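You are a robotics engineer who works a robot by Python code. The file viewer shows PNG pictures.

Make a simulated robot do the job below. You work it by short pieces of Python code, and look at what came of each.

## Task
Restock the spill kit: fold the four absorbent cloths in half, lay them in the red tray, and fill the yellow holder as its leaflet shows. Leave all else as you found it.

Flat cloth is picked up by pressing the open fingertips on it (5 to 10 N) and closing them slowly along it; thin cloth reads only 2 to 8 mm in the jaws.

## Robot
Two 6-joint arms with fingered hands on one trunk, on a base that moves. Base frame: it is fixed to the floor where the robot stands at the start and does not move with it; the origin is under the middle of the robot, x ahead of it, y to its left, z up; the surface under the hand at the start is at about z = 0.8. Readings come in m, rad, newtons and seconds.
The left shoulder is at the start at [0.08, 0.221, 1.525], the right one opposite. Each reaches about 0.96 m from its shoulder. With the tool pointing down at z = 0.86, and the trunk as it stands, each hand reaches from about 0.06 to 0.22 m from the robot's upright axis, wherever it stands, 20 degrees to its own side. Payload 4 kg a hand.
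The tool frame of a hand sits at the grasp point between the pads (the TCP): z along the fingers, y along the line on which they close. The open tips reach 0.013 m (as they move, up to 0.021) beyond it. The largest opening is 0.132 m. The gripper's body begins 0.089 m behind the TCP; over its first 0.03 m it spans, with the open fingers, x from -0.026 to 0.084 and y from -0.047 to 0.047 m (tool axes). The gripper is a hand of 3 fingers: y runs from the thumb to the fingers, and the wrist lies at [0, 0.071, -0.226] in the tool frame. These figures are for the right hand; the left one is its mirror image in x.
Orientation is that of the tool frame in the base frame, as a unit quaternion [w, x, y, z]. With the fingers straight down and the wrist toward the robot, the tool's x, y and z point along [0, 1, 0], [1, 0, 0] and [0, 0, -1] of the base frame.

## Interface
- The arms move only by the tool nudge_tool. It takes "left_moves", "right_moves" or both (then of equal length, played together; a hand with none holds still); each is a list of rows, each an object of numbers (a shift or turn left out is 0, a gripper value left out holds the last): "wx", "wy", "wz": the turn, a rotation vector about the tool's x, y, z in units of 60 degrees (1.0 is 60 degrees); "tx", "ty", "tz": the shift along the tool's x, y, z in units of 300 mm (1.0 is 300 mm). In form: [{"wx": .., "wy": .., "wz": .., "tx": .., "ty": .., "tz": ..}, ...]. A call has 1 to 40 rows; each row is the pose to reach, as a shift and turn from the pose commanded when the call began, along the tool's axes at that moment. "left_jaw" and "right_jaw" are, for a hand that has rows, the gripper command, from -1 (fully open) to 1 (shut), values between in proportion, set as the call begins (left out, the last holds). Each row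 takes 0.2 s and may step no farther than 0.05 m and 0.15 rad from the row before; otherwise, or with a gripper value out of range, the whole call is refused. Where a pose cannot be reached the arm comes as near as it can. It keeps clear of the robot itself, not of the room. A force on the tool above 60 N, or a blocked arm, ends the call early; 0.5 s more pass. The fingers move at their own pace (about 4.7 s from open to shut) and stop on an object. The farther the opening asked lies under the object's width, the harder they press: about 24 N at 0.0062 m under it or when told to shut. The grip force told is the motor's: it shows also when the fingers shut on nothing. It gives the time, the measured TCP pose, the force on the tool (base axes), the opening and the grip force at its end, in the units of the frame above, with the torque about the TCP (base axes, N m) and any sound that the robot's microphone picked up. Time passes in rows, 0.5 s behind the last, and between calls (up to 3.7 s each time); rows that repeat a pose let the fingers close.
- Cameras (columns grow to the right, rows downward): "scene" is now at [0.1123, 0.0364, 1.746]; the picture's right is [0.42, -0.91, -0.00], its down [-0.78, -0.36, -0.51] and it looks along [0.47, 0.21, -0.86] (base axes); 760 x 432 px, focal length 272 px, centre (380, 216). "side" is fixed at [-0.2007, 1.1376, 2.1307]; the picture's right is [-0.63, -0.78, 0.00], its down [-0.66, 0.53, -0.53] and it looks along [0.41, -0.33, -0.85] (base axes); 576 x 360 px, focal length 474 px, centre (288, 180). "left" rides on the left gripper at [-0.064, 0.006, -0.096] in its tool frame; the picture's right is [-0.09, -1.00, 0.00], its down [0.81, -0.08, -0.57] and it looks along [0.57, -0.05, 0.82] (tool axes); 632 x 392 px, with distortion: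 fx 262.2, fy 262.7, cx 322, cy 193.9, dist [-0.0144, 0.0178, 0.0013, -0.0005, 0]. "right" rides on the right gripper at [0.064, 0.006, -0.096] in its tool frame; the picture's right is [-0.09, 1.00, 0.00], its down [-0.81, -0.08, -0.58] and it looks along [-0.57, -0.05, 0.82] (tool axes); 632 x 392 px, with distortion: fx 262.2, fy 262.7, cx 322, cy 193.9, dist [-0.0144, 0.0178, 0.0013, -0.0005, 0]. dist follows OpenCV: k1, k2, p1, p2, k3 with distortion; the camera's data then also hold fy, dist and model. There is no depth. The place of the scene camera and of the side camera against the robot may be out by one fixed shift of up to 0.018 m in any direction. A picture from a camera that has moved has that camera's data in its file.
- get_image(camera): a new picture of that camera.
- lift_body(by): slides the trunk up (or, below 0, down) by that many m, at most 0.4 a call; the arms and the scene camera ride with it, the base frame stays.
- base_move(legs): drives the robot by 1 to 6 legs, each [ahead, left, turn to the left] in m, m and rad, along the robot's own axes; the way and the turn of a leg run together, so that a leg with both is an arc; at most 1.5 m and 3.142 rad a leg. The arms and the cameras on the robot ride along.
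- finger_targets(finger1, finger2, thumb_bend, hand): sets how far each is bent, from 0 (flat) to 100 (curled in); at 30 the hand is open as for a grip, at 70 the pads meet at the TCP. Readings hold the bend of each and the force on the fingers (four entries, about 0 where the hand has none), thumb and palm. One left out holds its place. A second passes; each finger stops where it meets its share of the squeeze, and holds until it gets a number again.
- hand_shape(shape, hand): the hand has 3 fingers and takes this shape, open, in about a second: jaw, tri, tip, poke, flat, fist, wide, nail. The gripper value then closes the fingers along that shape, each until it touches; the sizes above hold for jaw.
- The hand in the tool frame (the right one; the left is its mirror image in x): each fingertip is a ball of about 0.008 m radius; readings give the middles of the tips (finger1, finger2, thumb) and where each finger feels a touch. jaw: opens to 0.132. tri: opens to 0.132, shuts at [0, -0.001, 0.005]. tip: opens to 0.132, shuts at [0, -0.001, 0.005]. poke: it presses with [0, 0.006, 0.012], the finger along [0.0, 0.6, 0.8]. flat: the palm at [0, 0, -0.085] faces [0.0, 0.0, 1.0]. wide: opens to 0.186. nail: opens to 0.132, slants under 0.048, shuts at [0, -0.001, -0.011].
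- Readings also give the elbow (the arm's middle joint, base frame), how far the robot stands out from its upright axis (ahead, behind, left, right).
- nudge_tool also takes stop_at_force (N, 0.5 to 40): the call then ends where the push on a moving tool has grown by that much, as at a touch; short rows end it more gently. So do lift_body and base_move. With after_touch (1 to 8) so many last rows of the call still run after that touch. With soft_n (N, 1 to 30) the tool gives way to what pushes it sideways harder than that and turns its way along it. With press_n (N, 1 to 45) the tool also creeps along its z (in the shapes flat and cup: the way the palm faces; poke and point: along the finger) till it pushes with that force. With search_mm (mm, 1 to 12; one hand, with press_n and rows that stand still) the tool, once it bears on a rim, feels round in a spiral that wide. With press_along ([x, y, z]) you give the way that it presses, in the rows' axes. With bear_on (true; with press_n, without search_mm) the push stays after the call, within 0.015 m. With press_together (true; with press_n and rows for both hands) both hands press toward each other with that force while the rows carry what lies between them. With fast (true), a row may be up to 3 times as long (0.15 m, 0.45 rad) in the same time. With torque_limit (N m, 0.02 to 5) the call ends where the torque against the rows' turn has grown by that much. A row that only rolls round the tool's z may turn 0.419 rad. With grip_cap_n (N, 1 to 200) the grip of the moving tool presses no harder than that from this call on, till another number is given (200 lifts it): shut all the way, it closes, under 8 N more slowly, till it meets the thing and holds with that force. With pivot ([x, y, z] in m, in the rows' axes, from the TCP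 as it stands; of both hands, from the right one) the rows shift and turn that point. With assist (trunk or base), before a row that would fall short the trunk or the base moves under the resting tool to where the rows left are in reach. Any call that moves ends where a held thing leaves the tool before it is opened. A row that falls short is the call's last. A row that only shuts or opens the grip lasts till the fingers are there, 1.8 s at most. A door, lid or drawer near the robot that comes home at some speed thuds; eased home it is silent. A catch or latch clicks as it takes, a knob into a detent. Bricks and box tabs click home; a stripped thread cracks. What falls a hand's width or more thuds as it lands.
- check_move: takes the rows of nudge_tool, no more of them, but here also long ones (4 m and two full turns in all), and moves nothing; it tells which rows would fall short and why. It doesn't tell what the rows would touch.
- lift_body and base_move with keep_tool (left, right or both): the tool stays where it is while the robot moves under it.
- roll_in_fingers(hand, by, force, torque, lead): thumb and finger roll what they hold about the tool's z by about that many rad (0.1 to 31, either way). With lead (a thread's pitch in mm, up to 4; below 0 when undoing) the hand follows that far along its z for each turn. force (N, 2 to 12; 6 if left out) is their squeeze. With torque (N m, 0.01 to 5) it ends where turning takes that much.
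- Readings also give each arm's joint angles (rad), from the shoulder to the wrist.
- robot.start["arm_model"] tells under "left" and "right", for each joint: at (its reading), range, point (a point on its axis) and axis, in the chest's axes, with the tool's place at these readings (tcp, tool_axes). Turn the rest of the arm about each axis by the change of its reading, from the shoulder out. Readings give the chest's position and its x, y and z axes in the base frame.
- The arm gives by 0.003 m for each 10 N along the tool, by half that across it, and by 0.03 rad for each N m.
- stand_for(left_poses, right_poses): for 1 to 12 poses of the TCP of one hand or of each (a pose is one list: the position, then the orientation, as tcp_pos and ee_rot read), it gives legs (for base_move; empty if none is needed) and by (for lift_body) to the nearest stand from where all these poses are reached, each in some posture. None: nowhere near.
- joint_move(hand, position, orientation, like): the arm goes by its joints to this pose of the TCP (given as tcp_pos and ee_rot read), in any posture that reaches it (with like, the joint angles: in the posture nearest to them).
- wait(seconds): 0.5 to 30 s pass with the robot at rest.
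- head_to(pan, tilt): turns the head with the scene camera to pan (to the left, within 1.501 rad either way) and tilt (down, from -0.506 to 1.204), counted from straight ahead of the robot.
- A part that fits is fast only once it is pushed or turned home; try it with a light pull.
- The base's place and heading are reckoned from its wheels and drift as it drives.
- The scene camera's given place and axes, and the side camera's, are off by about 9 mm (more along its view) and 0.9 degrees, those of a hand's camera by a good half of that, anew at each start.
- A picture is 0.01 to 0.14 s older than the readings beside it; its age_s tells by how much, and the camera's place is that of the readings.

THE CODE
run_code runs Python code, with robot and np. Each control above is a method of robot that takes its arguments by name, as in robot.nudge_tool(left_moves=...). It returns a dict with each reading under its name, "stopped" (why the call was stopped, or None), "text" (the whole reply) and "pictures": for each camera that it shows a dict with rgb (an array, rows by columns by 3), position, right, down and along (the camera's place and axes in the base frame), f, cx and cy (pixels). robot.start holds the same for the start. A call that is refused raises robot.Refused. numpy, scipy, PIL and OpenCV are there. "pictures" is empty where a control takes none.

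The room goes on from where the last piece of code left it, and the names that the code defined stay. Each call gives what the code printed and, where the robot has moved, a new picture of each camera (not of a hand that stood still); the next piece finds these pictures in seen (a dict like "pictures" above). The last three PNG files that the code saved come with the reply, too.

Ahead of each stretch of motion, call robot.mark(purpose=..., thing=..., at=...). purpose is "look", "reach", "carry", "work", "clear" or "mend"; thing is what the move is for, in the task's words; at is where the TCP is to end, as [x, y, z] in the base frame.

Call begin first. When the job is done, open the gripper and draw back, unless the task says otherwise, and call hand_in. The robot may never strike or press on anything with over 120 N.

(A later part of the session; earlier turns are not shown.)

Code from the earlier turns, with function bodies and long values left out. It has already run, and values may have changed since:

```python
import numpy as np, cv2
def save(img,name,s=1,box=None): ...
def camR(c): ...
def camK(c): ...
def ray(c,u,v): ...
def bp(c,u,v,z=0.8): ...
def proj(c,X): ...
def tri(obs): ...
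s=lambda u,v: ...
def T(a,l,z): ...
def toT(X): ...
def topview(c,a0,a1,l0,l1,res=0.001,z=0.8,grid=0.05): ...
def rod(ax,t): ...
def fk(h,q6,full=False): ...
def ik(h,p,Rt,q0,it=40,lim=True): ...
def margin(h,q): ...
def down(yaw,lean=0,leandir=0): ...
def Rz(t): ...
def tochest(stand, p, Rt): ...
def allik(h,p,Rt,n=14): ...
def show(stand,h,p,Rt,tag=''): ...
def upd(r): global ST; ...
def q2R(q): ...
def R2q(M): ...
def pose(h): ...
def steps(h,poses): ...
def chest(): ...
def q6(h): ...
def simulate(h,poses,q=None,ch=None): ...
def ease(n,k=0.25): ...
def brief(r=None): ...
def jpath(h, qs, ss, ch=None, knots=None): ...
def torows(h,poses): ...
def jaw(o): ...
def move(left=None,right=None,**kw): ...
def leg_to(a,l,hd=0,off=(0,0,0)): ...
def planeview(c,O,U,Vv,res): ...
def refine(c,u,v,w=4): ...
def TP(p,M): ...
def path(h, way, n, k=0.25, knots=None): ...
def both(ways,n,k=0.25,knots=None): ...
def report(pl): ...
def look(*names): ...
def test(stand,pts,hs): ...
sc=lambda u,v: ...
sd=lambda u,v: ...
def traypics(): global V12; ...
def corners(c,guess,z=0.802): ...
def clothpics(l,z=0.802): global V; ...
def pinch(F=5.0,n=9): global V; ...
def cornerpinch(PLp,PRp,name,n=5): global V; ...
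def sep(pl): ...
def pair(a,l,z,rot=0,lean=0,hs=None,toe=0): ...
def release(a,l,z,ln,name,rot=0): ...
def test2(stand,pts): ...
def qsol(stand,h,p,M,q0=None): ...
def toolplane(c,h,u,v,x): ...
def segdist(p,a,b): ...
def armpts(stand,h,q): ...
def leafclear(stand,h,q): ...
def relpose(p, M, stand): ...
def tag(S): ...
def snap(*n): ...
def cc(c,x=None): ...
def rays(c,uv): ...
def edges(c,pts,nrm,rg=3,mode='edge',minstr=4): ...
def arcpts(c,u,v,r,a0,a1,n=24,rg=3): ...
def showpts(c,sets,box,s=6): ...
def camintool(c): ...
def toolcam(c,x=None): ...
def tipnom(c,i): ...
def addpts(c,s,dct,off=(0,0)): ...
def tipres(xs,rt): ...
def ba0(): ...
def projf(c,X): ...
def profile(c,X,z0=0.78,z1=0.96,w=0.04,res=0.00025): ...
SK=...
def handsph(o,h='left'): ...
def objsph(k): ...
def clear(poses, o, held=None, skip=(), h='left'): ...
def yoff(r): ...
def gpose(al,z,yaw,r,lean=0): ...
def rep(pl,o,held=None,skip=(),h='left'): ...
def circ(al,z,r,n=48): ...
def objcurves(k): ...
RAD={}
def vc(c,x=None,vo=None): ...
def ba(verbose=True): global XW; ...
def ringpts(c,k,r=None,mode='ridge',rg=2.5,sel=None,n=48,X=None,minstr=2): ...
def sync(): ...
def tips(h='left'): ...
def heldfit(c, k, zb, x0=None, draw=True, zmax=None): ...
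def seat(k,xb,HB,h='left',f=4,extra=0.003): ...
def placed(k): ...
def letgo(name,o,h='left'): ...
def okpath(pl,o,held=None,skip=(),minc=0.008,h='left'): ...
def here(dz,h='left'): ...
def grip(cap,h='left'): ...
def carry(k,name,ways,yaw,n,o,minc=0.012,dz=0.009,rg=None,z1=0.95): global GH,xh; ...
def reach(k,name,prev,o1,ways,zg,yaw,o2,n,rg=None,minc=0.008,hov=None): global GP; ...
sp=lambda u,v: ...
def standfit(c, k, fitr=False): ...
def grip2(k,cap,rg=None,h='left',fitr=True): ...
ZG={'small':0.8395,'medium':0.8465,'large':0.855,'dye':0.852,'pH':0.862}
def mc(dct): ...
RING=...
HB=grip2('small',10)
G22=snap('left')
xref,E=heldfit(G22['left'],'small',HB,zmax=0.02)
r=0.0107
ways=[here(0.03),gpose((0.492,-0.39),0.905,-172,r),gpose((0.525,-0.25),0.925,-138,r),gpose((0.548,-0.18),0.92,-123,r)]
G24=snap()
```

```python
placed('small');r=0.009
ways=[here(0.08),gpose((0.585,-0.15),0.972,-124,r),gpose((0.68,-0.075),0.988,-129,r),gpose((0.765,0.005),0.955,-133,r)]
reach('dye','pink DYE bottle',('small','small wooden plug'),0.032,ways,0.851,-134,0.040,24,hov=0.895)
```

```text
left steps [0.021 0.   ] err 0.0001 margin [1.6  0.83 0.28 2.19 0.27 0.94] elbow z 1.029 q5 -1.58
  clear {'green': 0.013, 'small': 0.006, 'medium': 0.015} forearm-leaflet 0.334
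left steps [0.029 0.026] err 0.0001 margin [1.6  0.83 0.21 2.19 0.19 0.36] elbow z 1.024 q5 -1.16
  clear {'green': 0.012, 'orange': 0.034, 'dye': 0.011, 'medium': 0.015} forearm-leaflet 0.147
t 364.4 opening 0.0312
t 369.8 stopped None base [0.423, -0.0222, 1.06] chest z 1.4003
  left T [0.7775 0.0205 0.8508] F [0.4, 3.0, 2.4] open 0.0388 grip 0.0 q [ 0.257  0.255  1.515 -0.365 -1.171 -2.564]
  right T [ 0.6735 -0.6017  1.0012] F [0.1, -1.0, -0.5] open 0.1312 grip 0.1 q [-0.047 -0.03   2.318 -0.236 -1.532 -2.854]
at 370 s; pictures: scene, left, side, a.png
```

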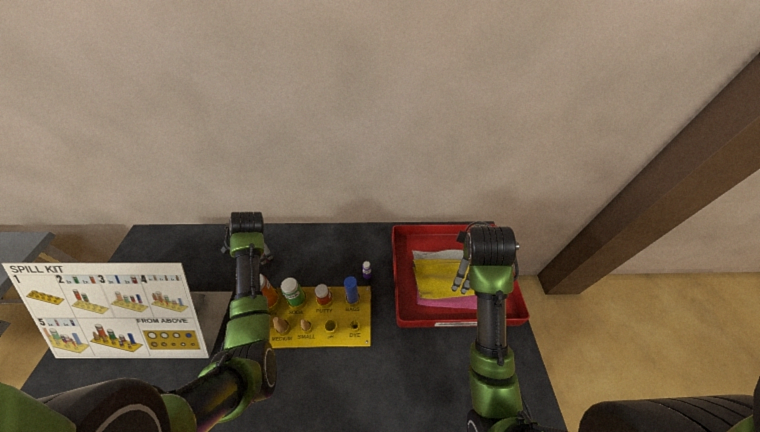

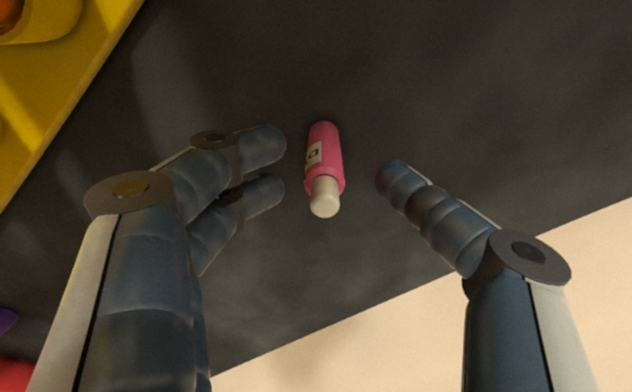

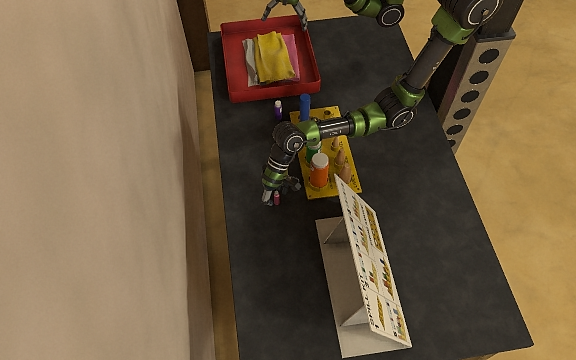

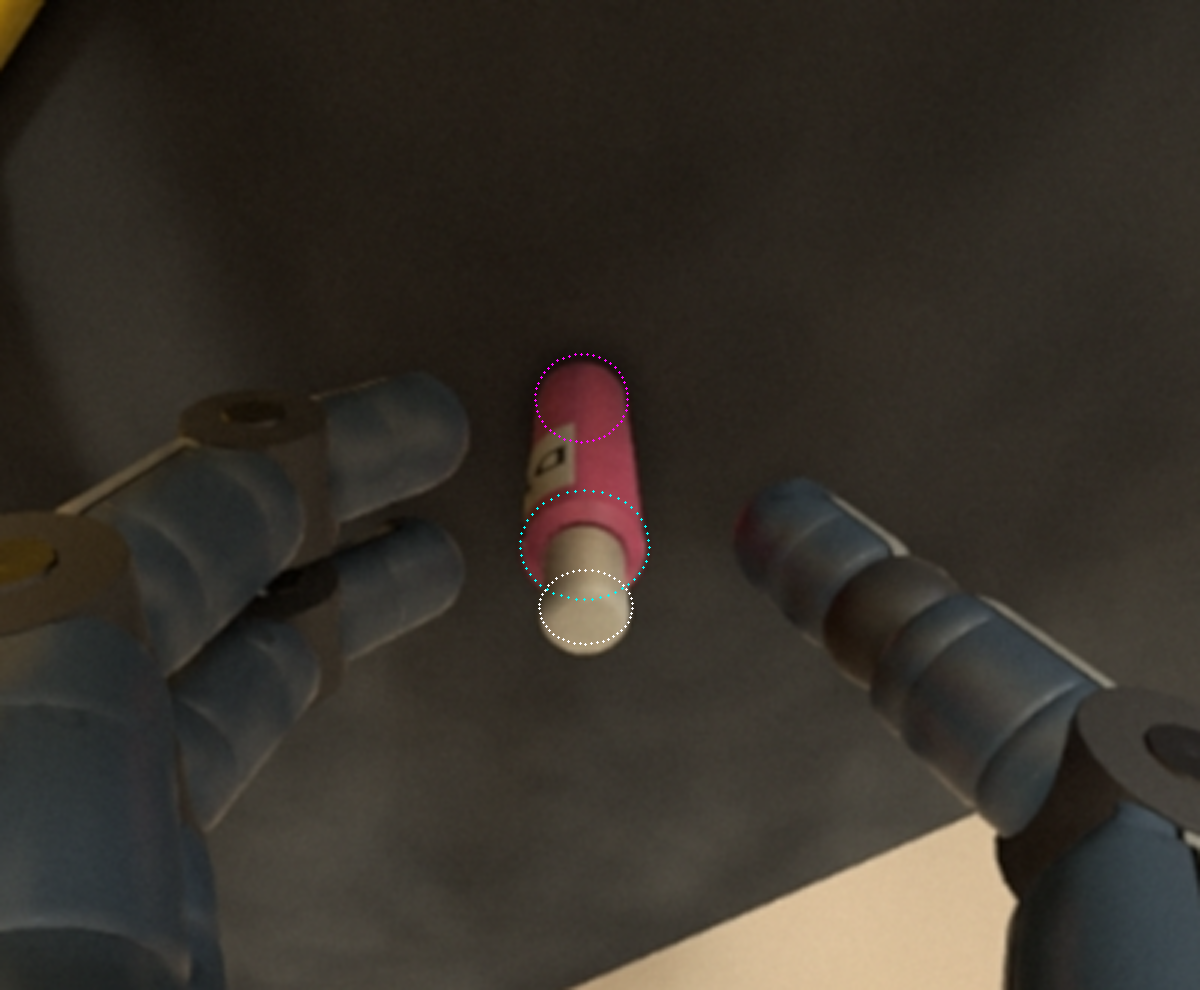

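```python
HB=grip2('dye',9);G25=snap('left');xref,E=heldfit(G25['left'],'dye',HB,zmax=0.03)
save(showpts(G25['left'],E,(200,50,450,300),4),'c.png',1)
r=0.009
ways=[here(0.04),gpose((0.765,-0.02),0.94,-134,r),gpose((0.715,-0.15),0.985,-136,r),gpose((0.62,-0.245),0.99,-140,r),gpose((0.562,-0.298),0.955,-141,r)]
pl=path('left',ways+[gpose(SK['dye'],0.83+0.029+HB,-139,r),gpose(SK['dye'],0.83+0.009+HB,-139,r)],27);rep(pl,0.012,held=('dye',HB))
```

```text
stands at [0.7768 0.0183] r 0.0087 shift mm [ 1.  -0.9] rms 0.45 [24, 16, 16]
  shift mm (tool) [ 1. -0. -0.]
t 371.8 stopped None base [0.423, -0.0222, 1.06] chest z 1.4003
  left T [0.7774 0.0209 0.851 ] F [0.0, 3.2, 1.7] open 0.006 grip 7.4 q [ 0.258  0.255  1.517 -0.365 -1.171 -2.566]
  right T [ 0.6735 -0.6017  1.0012] F [-0.4, -1.1, -0.2] open 0.1312 grip 0.1 q [-0.047 -0.03   2.318 -0.236 -1.532 -2.854]
  tips [[-0.0121, 0.0132, 0.0052], [0.012, 0.014, 0.0045], [0.0002, -0.0104, 0.0038]] forces [3.6, 3.6, 0.0, 0.0, 6.7, 0.0] torque [-0.55, 0.02, 0.01] ['left_touch: [[-0.0078, 0.009, 0.0058], [0.0066, 0.0111, 0.0045], [-0.0004, -0.0037, 0.0047]]']
  held dye bottom xy mm [0.9 2.1] grip xy [0.  4.5] rms 0.64 [24, 0, 16]
left steps [0.029 0.019] err 0.0 margin [1.17 0.99 0.28 2.15 0.13 0.39] elbow z 1.024 q5 -1.18
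  clear {'blue': 0.015} forearm-leaflet 0.147
at 372 s; pictures: scene, left, side, c.png
```

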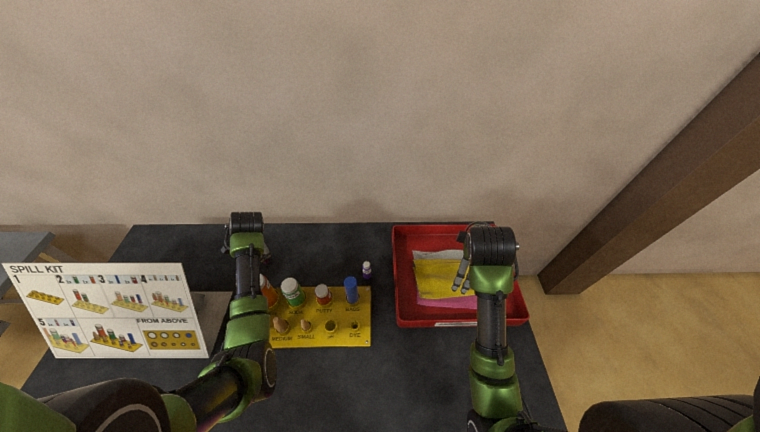

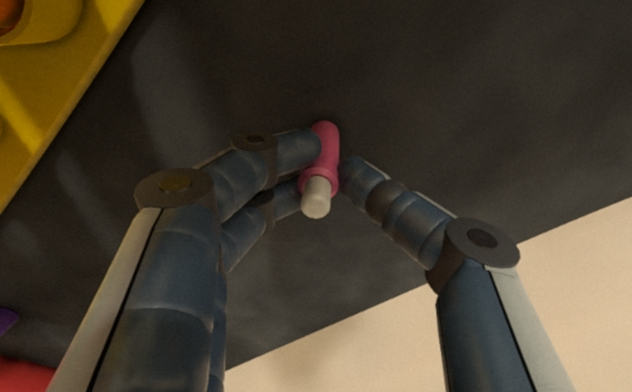

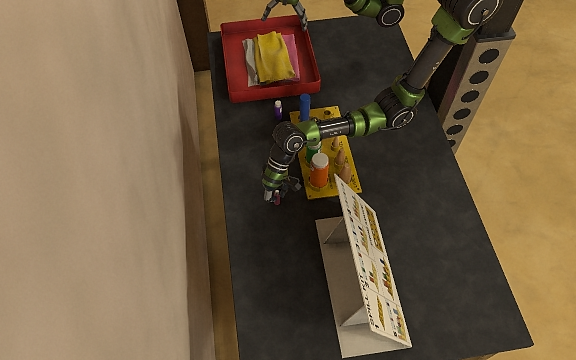

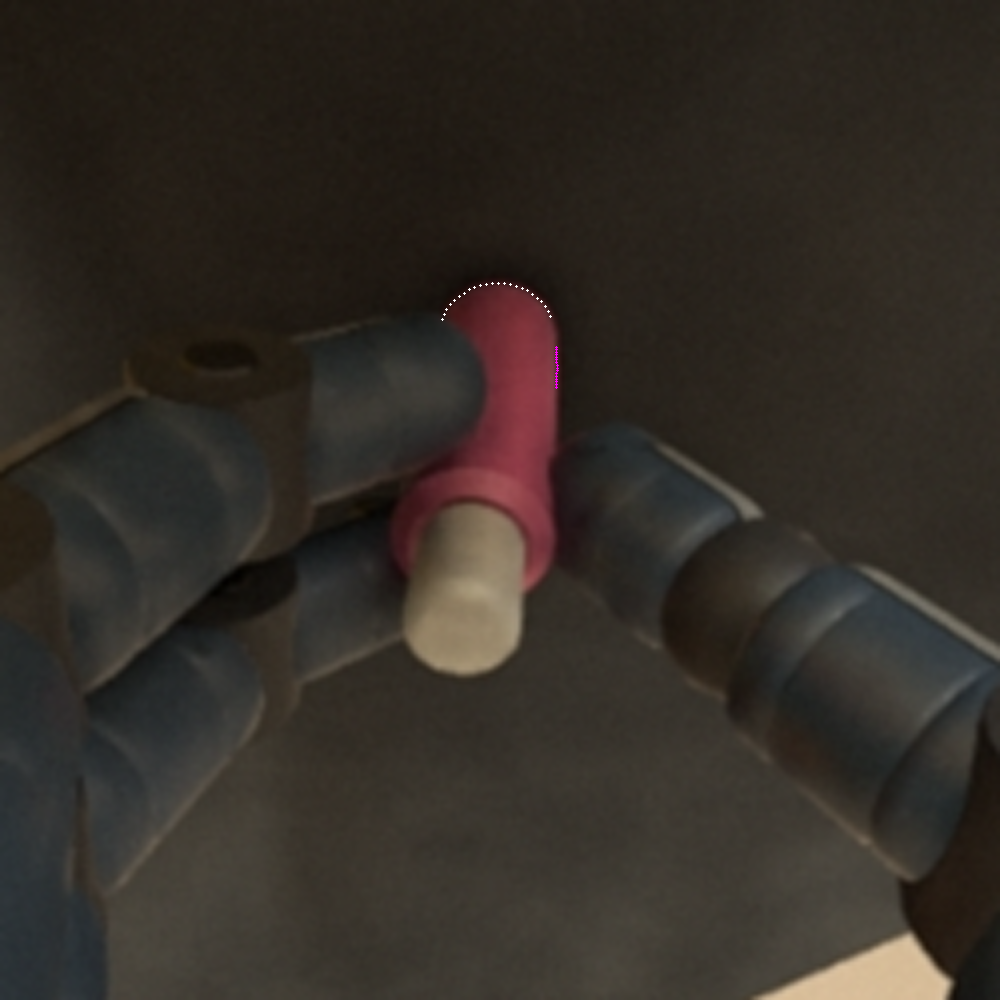

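```python
carry('dye','pink DYE bottle',ways,-139,27,0.010)
c=GH['left'];xh,E=heldfit(c,'dye',HB,x0=xref,zmax=0.03)
save(showpts(c,E+[projf(vc(c),circ(SK['dye'],0.83,RAD['s_dye']))],(250,70,400,240),6),'c.png',1)
```

```text
at the seat, opened: {'blue': 0.014, 'red': 0.035}
left steps [0.029 0.019] err 0.0 margin [1.17 0.99 0.28 2.15 0.13 0.39] elbow z 1.024 q5 -1.18
  clear {'blue': 0.015} forearm-leaflet 0.147
t 377.7 stopped None base [0.423, -0.0222, 1.06] chest z 1.4003
  left T [ 0.5574 -0.3049  0.8889] F [0.7, 2.3, 2.7] open 0.0074 grip 8.6 q [-0.707 -0.176  2.124 -0.702 -1.756 -1.939]
  right T [ 0.6735 -0.6023  1.001 ] F [-0.1, -1.1, -0.4] open 0.1312 grip 0.1 q [-0.047 -0.028  2.316 -0.236 -1.531 -2.854]
  tips [[-0.0118, 0.0117, 0.0056], [0.0123, 0.0133, 0.0051], [0.0002, -0.0104, 0.0038]] forces [4.6, 5.3, 0.0, 0.0, 8.7, 0.0] torque [-0.46, 0.12, 0.0] ['left_touch: [[-0.0073, 0.0088, 0.0051], [0.0069, 0.0097, 0.0048], [-0.0007, -0.0034, 0.004]]']
  held dye bottom xy mm [1.5 2.1] grip xy [ 0.  -4.5] rms 2.67 [24, 7, 3]
  held dye bottom xy mm [1.5 2.2] grip xy [-0.1  6.9] rms 1.28 [23, 6, 14]
at 378 s; pictures: scene, left, side, a.png, b.png, c.png
```

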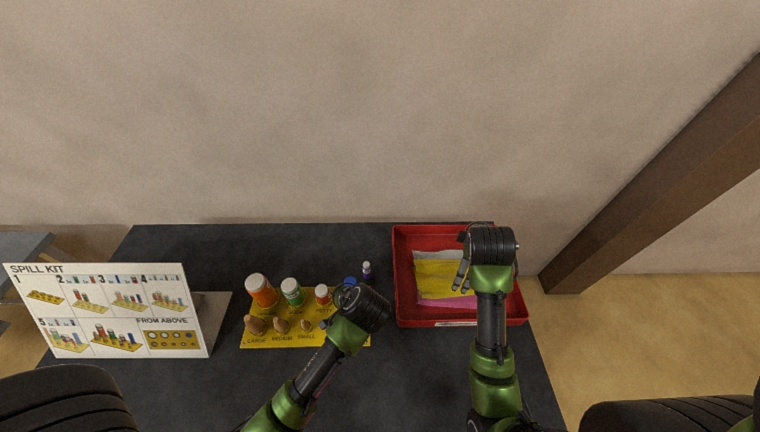

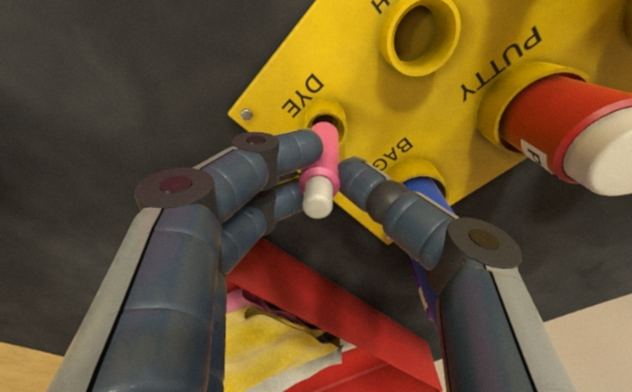

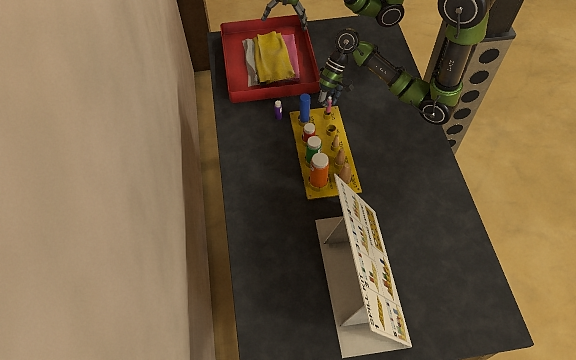

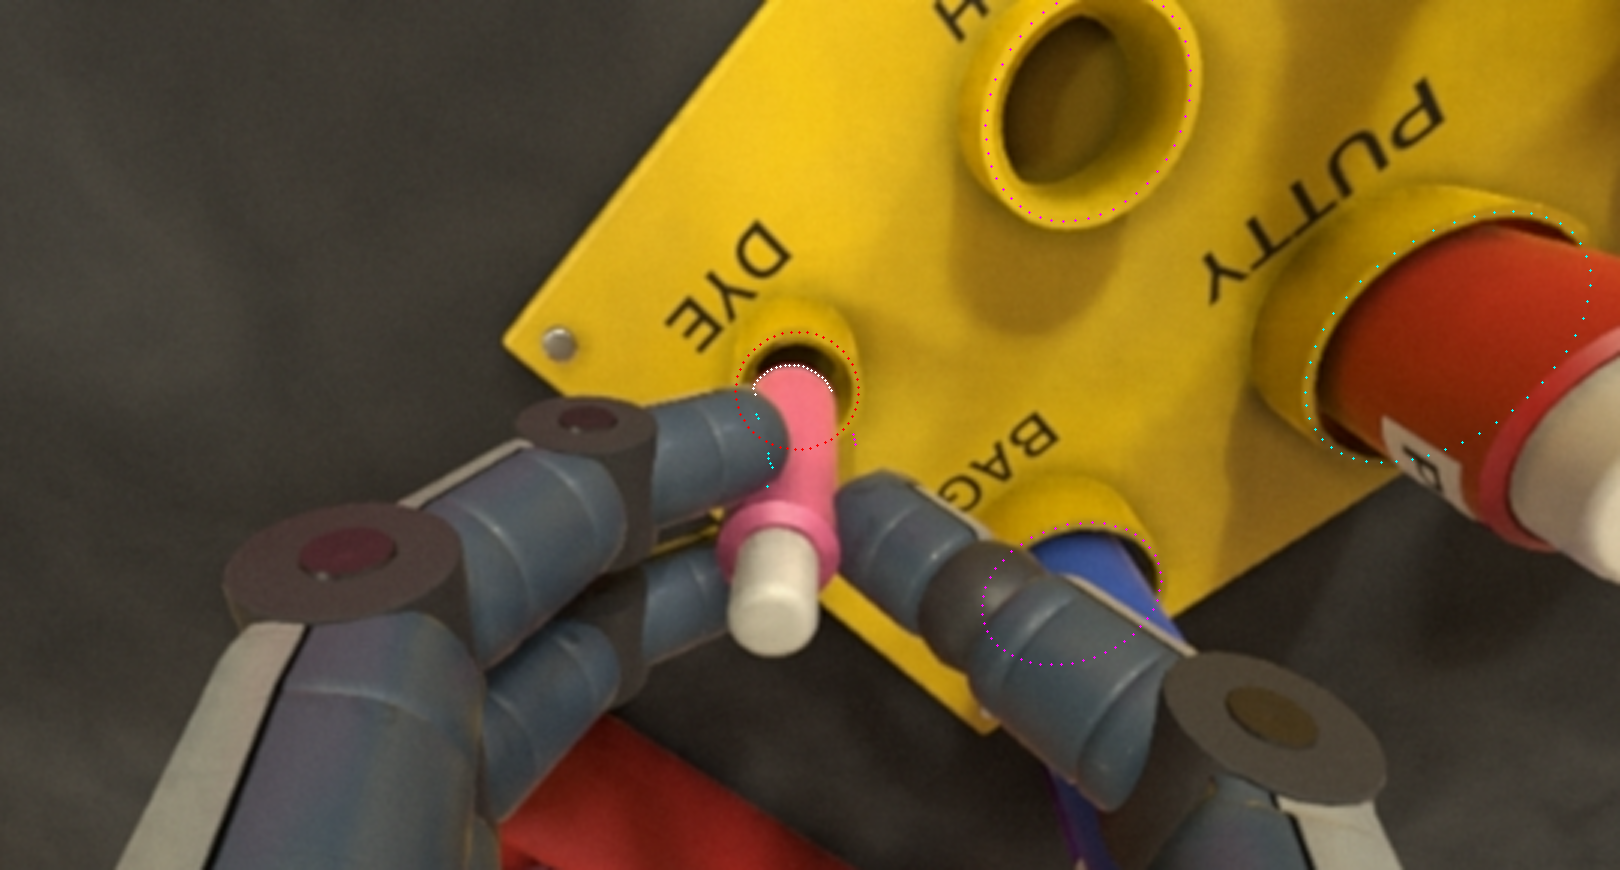

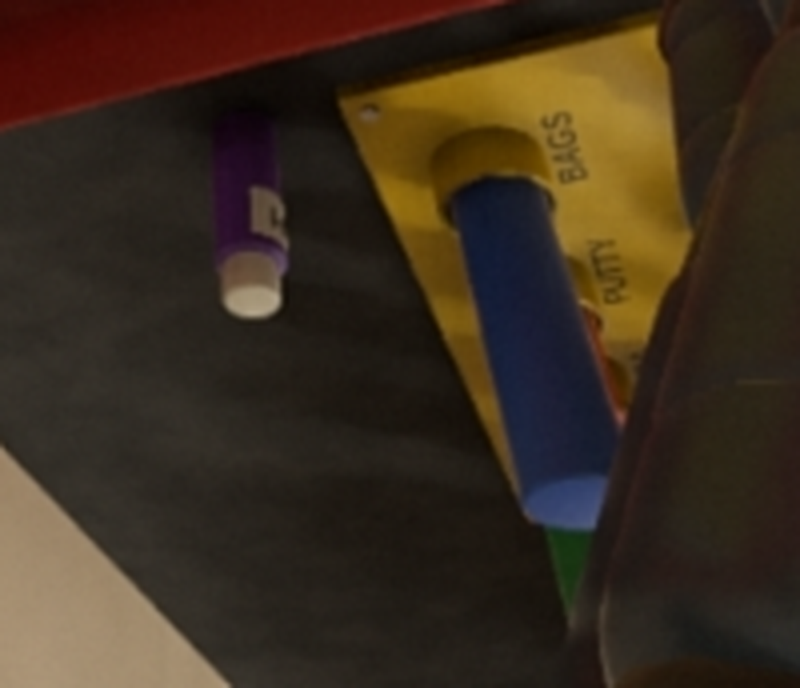

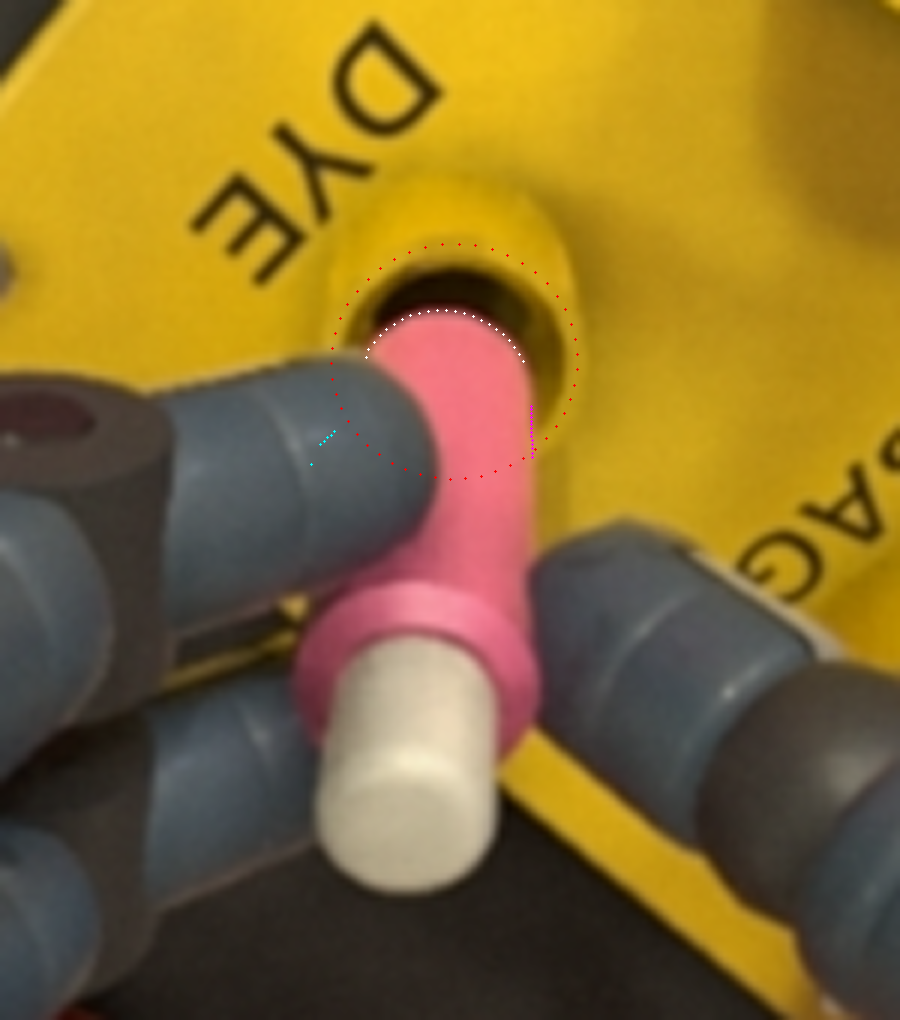

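```python
G26=GH;c=G26['left'];RING+=[(c,'s_pH',ringpts(c,'s_pH'))]
seat('dye',np.array([0.0011,0.0026]),HB,f=3.5)
G27=snap();save(G27['left']['rgb'],'a.png',2)
```

```text
bottom at [ 0.5561 -0.3074  0.8389] correction mm [1.9 0.6 0. ]
t 380.0 stopped stopped in row 7 (left hand): the force on the tool changed by as much as was asked; the commanded pose now lies on the row's line, as far along as the tool got base [0.423, -0.0222, 1.06] chest z 1.4003
  left T [ 0.5597 -0.3041  0.8581] F [0.3, 1.5, 2.9] open 0.0072 grip 9.1 q [-0.7   -0.192  2.047 -0.691 -1.679 -1.885]
  right T [ 0.6735 -0.6022  1.0009] F [0.0, -1.3, -0.4] open 0.1312 grip 0.0 q [-0.047 -0.028  2.314 -0.236 -1.531 -2.854]
  tips [[-0.0118, 0.0117, 0.0056], [0.0123, 0.0133, 0.0051], [-0.0006, -0.0111, 0.0041]] forces [5.3, 4.8, 0.0, 0.0, 8.5, 0.0] torque [-0.32, 0.04, -0.02] ['left_touch: [[-0.0071, 0.0093, 0.0049], [0.0066, 0.0101, 0.0054], [-0.0008, -0.004, 0.0043]]']
  bottom z now 0.8081
at 380 s; pictures: scene, left, side, a.png
```

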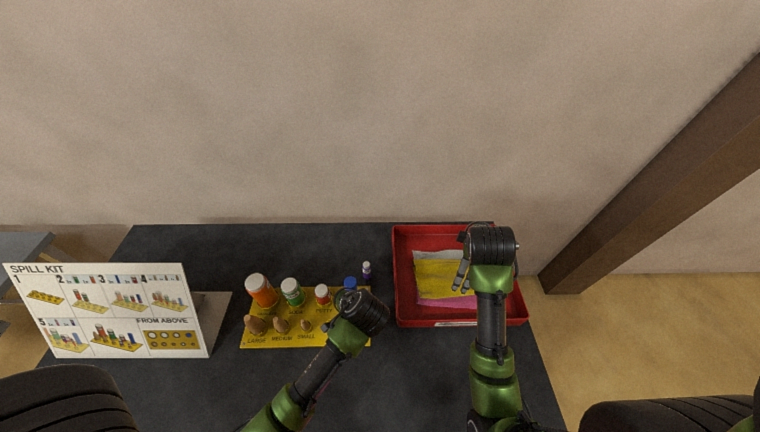

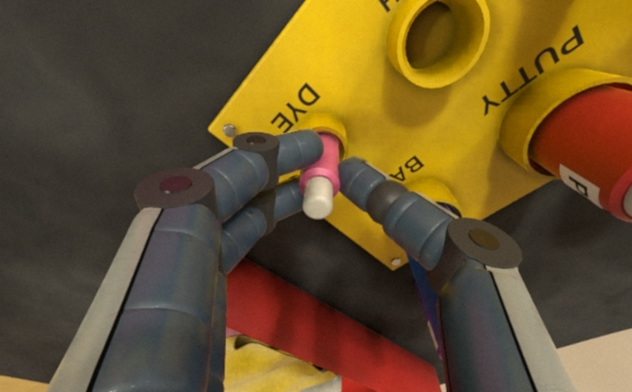

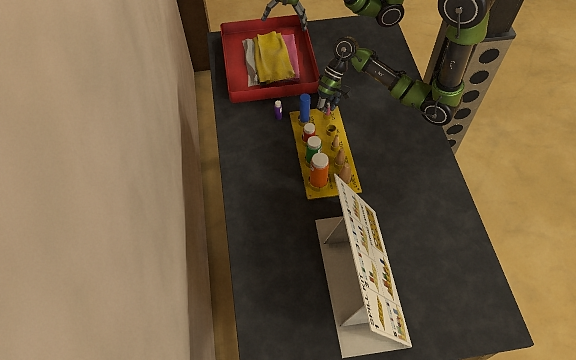

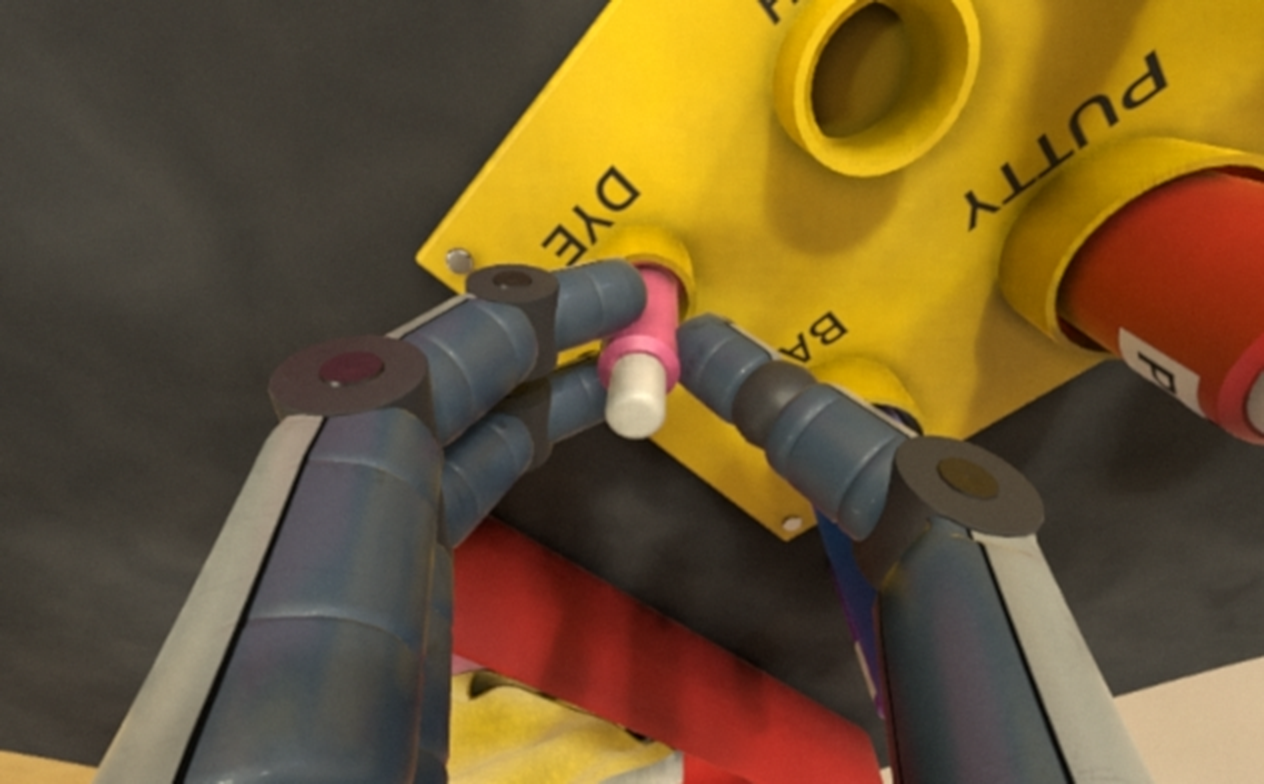

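```python
placed('dye');r=0.013
ways=[here(0.075),gpose((0.585,-0.318),0.968,-143,r),gpose((0.66,-0.33),0.978,-147,r),gpose((0.722,-0.334),0.95,-149,r)]
reach('pH','purple pH bottle',('dye','pink DYE bottle'),0.028,ways,0.862,-149,0.046,20,hov=0.905)
```

```text
left steps [0.02 0.  ] err 0.0001 margin [1.18 0.97 0.37 2.15 0.17 0.97] elbow z 1.024 q5 -1.68
  clear {'blue': 0.014, 'dye': 0.005, 'red': 0.036} forearm-leaflet 0.383
left steps [0.025 0.039] err 0.0001 margin [1.18 0.97 0.34 2.14 0.12 0.71] elbow z 1.024 q5 -1.43
  clear {'blue': 0.013, 'pH': 0.011, 'red': 0.033} forearm-leaflet 0.378
t 381.1 opening 0.0278
t 385.5 stopped None base [0.423, -0.0222, 1.06] chest z 1.4003
  left T [ 0.7324 -0.3339  0.8624] F [-0.2, 1.6, 2.7] open 0.0456 grip 0.0 q [-0.504  0.202  1.62  -0.597 -1.44  -2.143]
  right T [ 0.6735 -0.6025  1.001 ] F [0.0, -1.2, -0.2] open 0.1312 grip 0.0 q [-0.047 -0.03   2.318 -0.236 -1.532 -2.854]
at 385 s; pictures: scene, left, side, a.png
```

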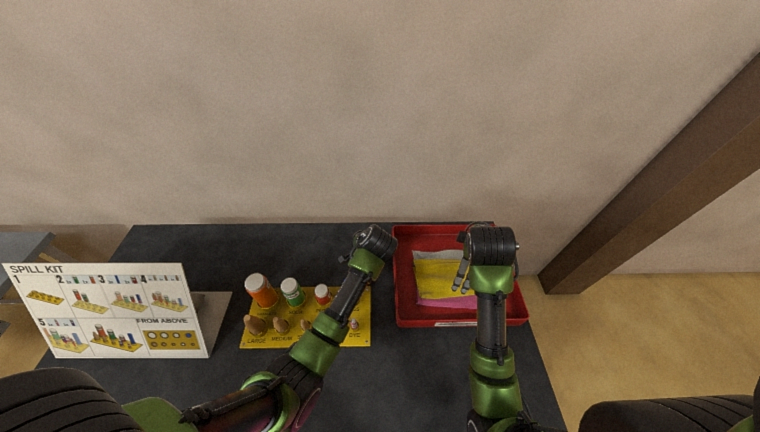

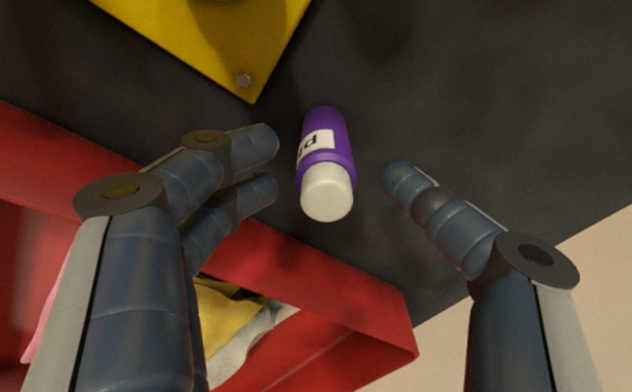

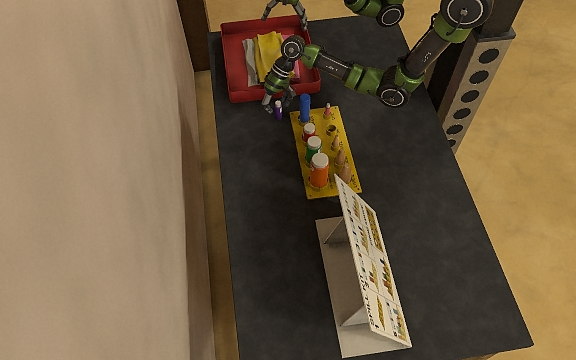

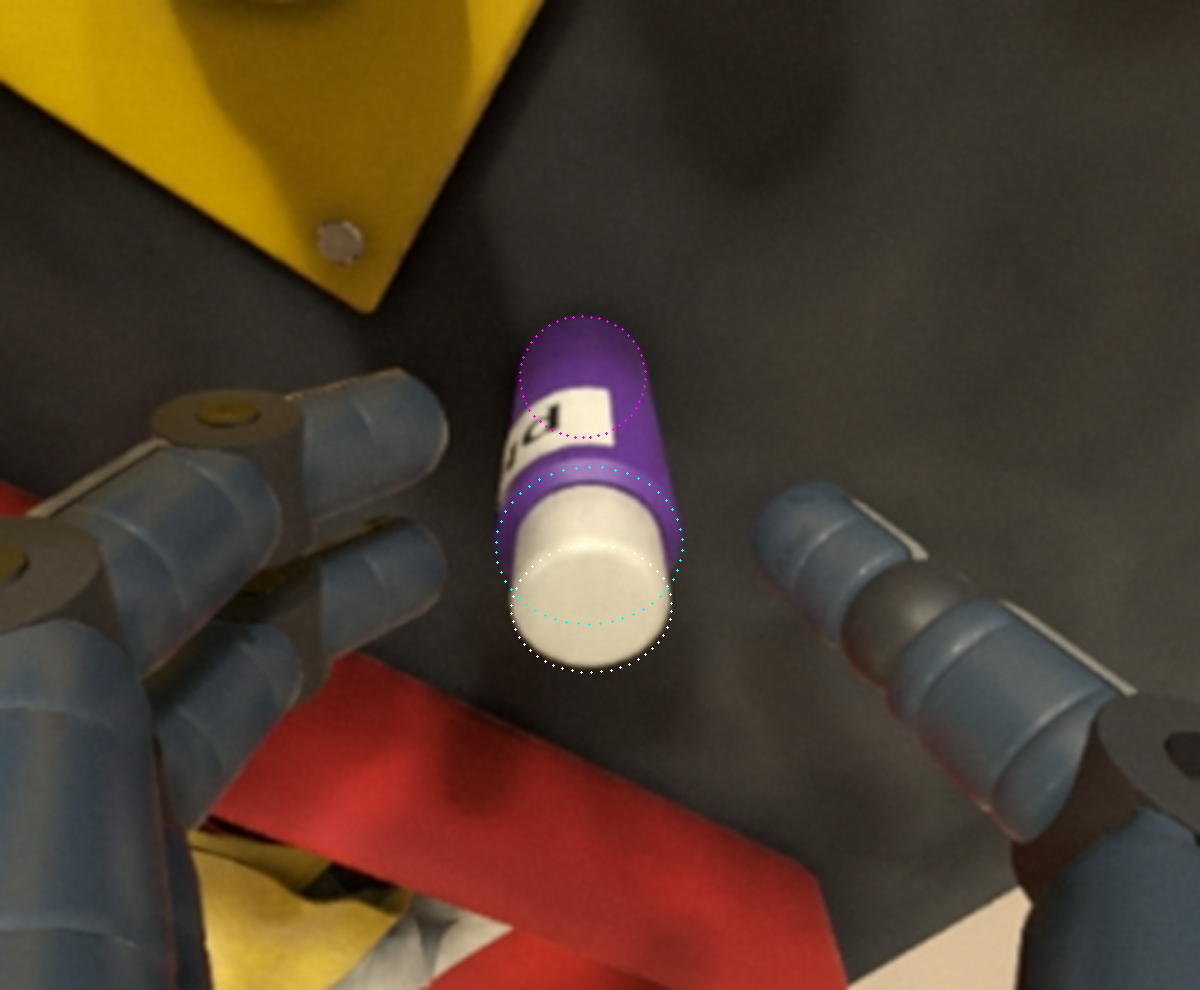

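```python
HB=grip2('pH',10);G28=snap('left');xref,E=heldfit(G28['left'],'pH',HB,zmax=0.035)
r=0.013
ways=[here(0.05),gpose((0.72,-0.305),0.96,-148,r),gpose((0.655,-0.243),0.978,-144,r),gpose((0.575,-0.235),0.962,-138,r)]
if carry('pH','purple pH bottle',ways,-136,22,0.018):
    c=GH['left'];xh,E=heldfit(c,'pH',HB,x0=xref,zmax=0.035)
    save(showpts(c,E+[projf(vc(c),circ(SK['pH'],0.83,RAD['s_pH']))],(250,70,400,240),6),'c.png',1)
```

```text
stands at [ 0.7312 -0.3352] r 0.0132 shift mm [ 0.2 -0.4] rms 0.55 [24, 16, 15]
  shift mm (tool) [ 0.5  0.1 -0. ]
t 387.3 stopped None base [0.423, -0.0222, 1.06] chest z 1.4003
  left T [ 0.7324 -0.3339  0.8624] F [0.1, 1.2, 2.7] open 0.0198 grip 9.9 q [-0.504  0.202  1.62  -0.597 -1.438 -2.143]
  right T [ 0.6736 -0.6024  1.001 ] F [-0.1, -0.9, -0.3] open 0.1312 grip 0.0 q [-0.047 -0.03   2.318 -0.236 -1.532 -2.854]
  tips [[-0.012, 0.018, 0.0049], [0.0127, 0.0185, 0.0056], [-0.0006, -0.0162, 0.0029]] forces [4.0, 4.6, 0.0, 0.0, 8.8, 0.0] torque [-0.29, 0.04, -0.01] ['left_touch: [[-0.0086, 0.0123, 0.0047], [0.008, 0.0127, 0.0044], [-0.0006, -0.01, 0.0041]]']
  held pH bottom xy mm [-0.2  0.4] grip xy [-0.   2.6] rms 0.39 [24, 9, 16]
  at the seat, opened: {'small': 0.038, 'dye': 0.02, 'red': 0.017}
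left steps [0.022 0.028] err 0.0001 margin [1.37 0.89 0.24 2.19 0.2  0.61] elbow z 1.024 q5 -1.44
  clear {'blue': 0.02, 'dye': 0.032, 'red': 0.027} forearm-leaflet 0.357
t 392.1 stopped None base [0.423, -0.0222, 1.06] chest z 1.4003
  left T [ 0.5564 -0.2351  0.9005] F [0.4, 1.6, 2.3] open 0.02 grip 10.1 q [-0.503 -0.269  2.239 -0.656 -1.688 -2.059]
  right T [ 0.6734 -0.602   1.0011] F [0.0, -1.2, -0.3] open 0.1312 grip 0.1 q [-0.047 -0.028  2.314 -0.236 -1.531 -2.854]
  tips [[-0.012, 0.018, 0.0049], [0.0118, 0.0172, 0.0051], [0.0, -0.0172, 0.0029]] forces [3.7, 5.4, 0.0, 0.1, 9.0, 0.0] torque [-0.32, 0.08, 0.01] ['left_touch: [[-0.0084, 0.0133, 0.0046], [0.0082, 0.0121, 0.0034], [0.0, -0.0099, 0.0038]]']
  held pH bottom xy mm [0.9 0.9] grip xy [0.1 2.2] rms 1.02 [24, 11, 16]
  held pH bottom xy mm [0.8 0.8] grip xy [-0.1  2.6] rms 0.82 [24, 13, 16]
at 392 s; pictures: scene, left, side, a.png, b.png, c.png
```

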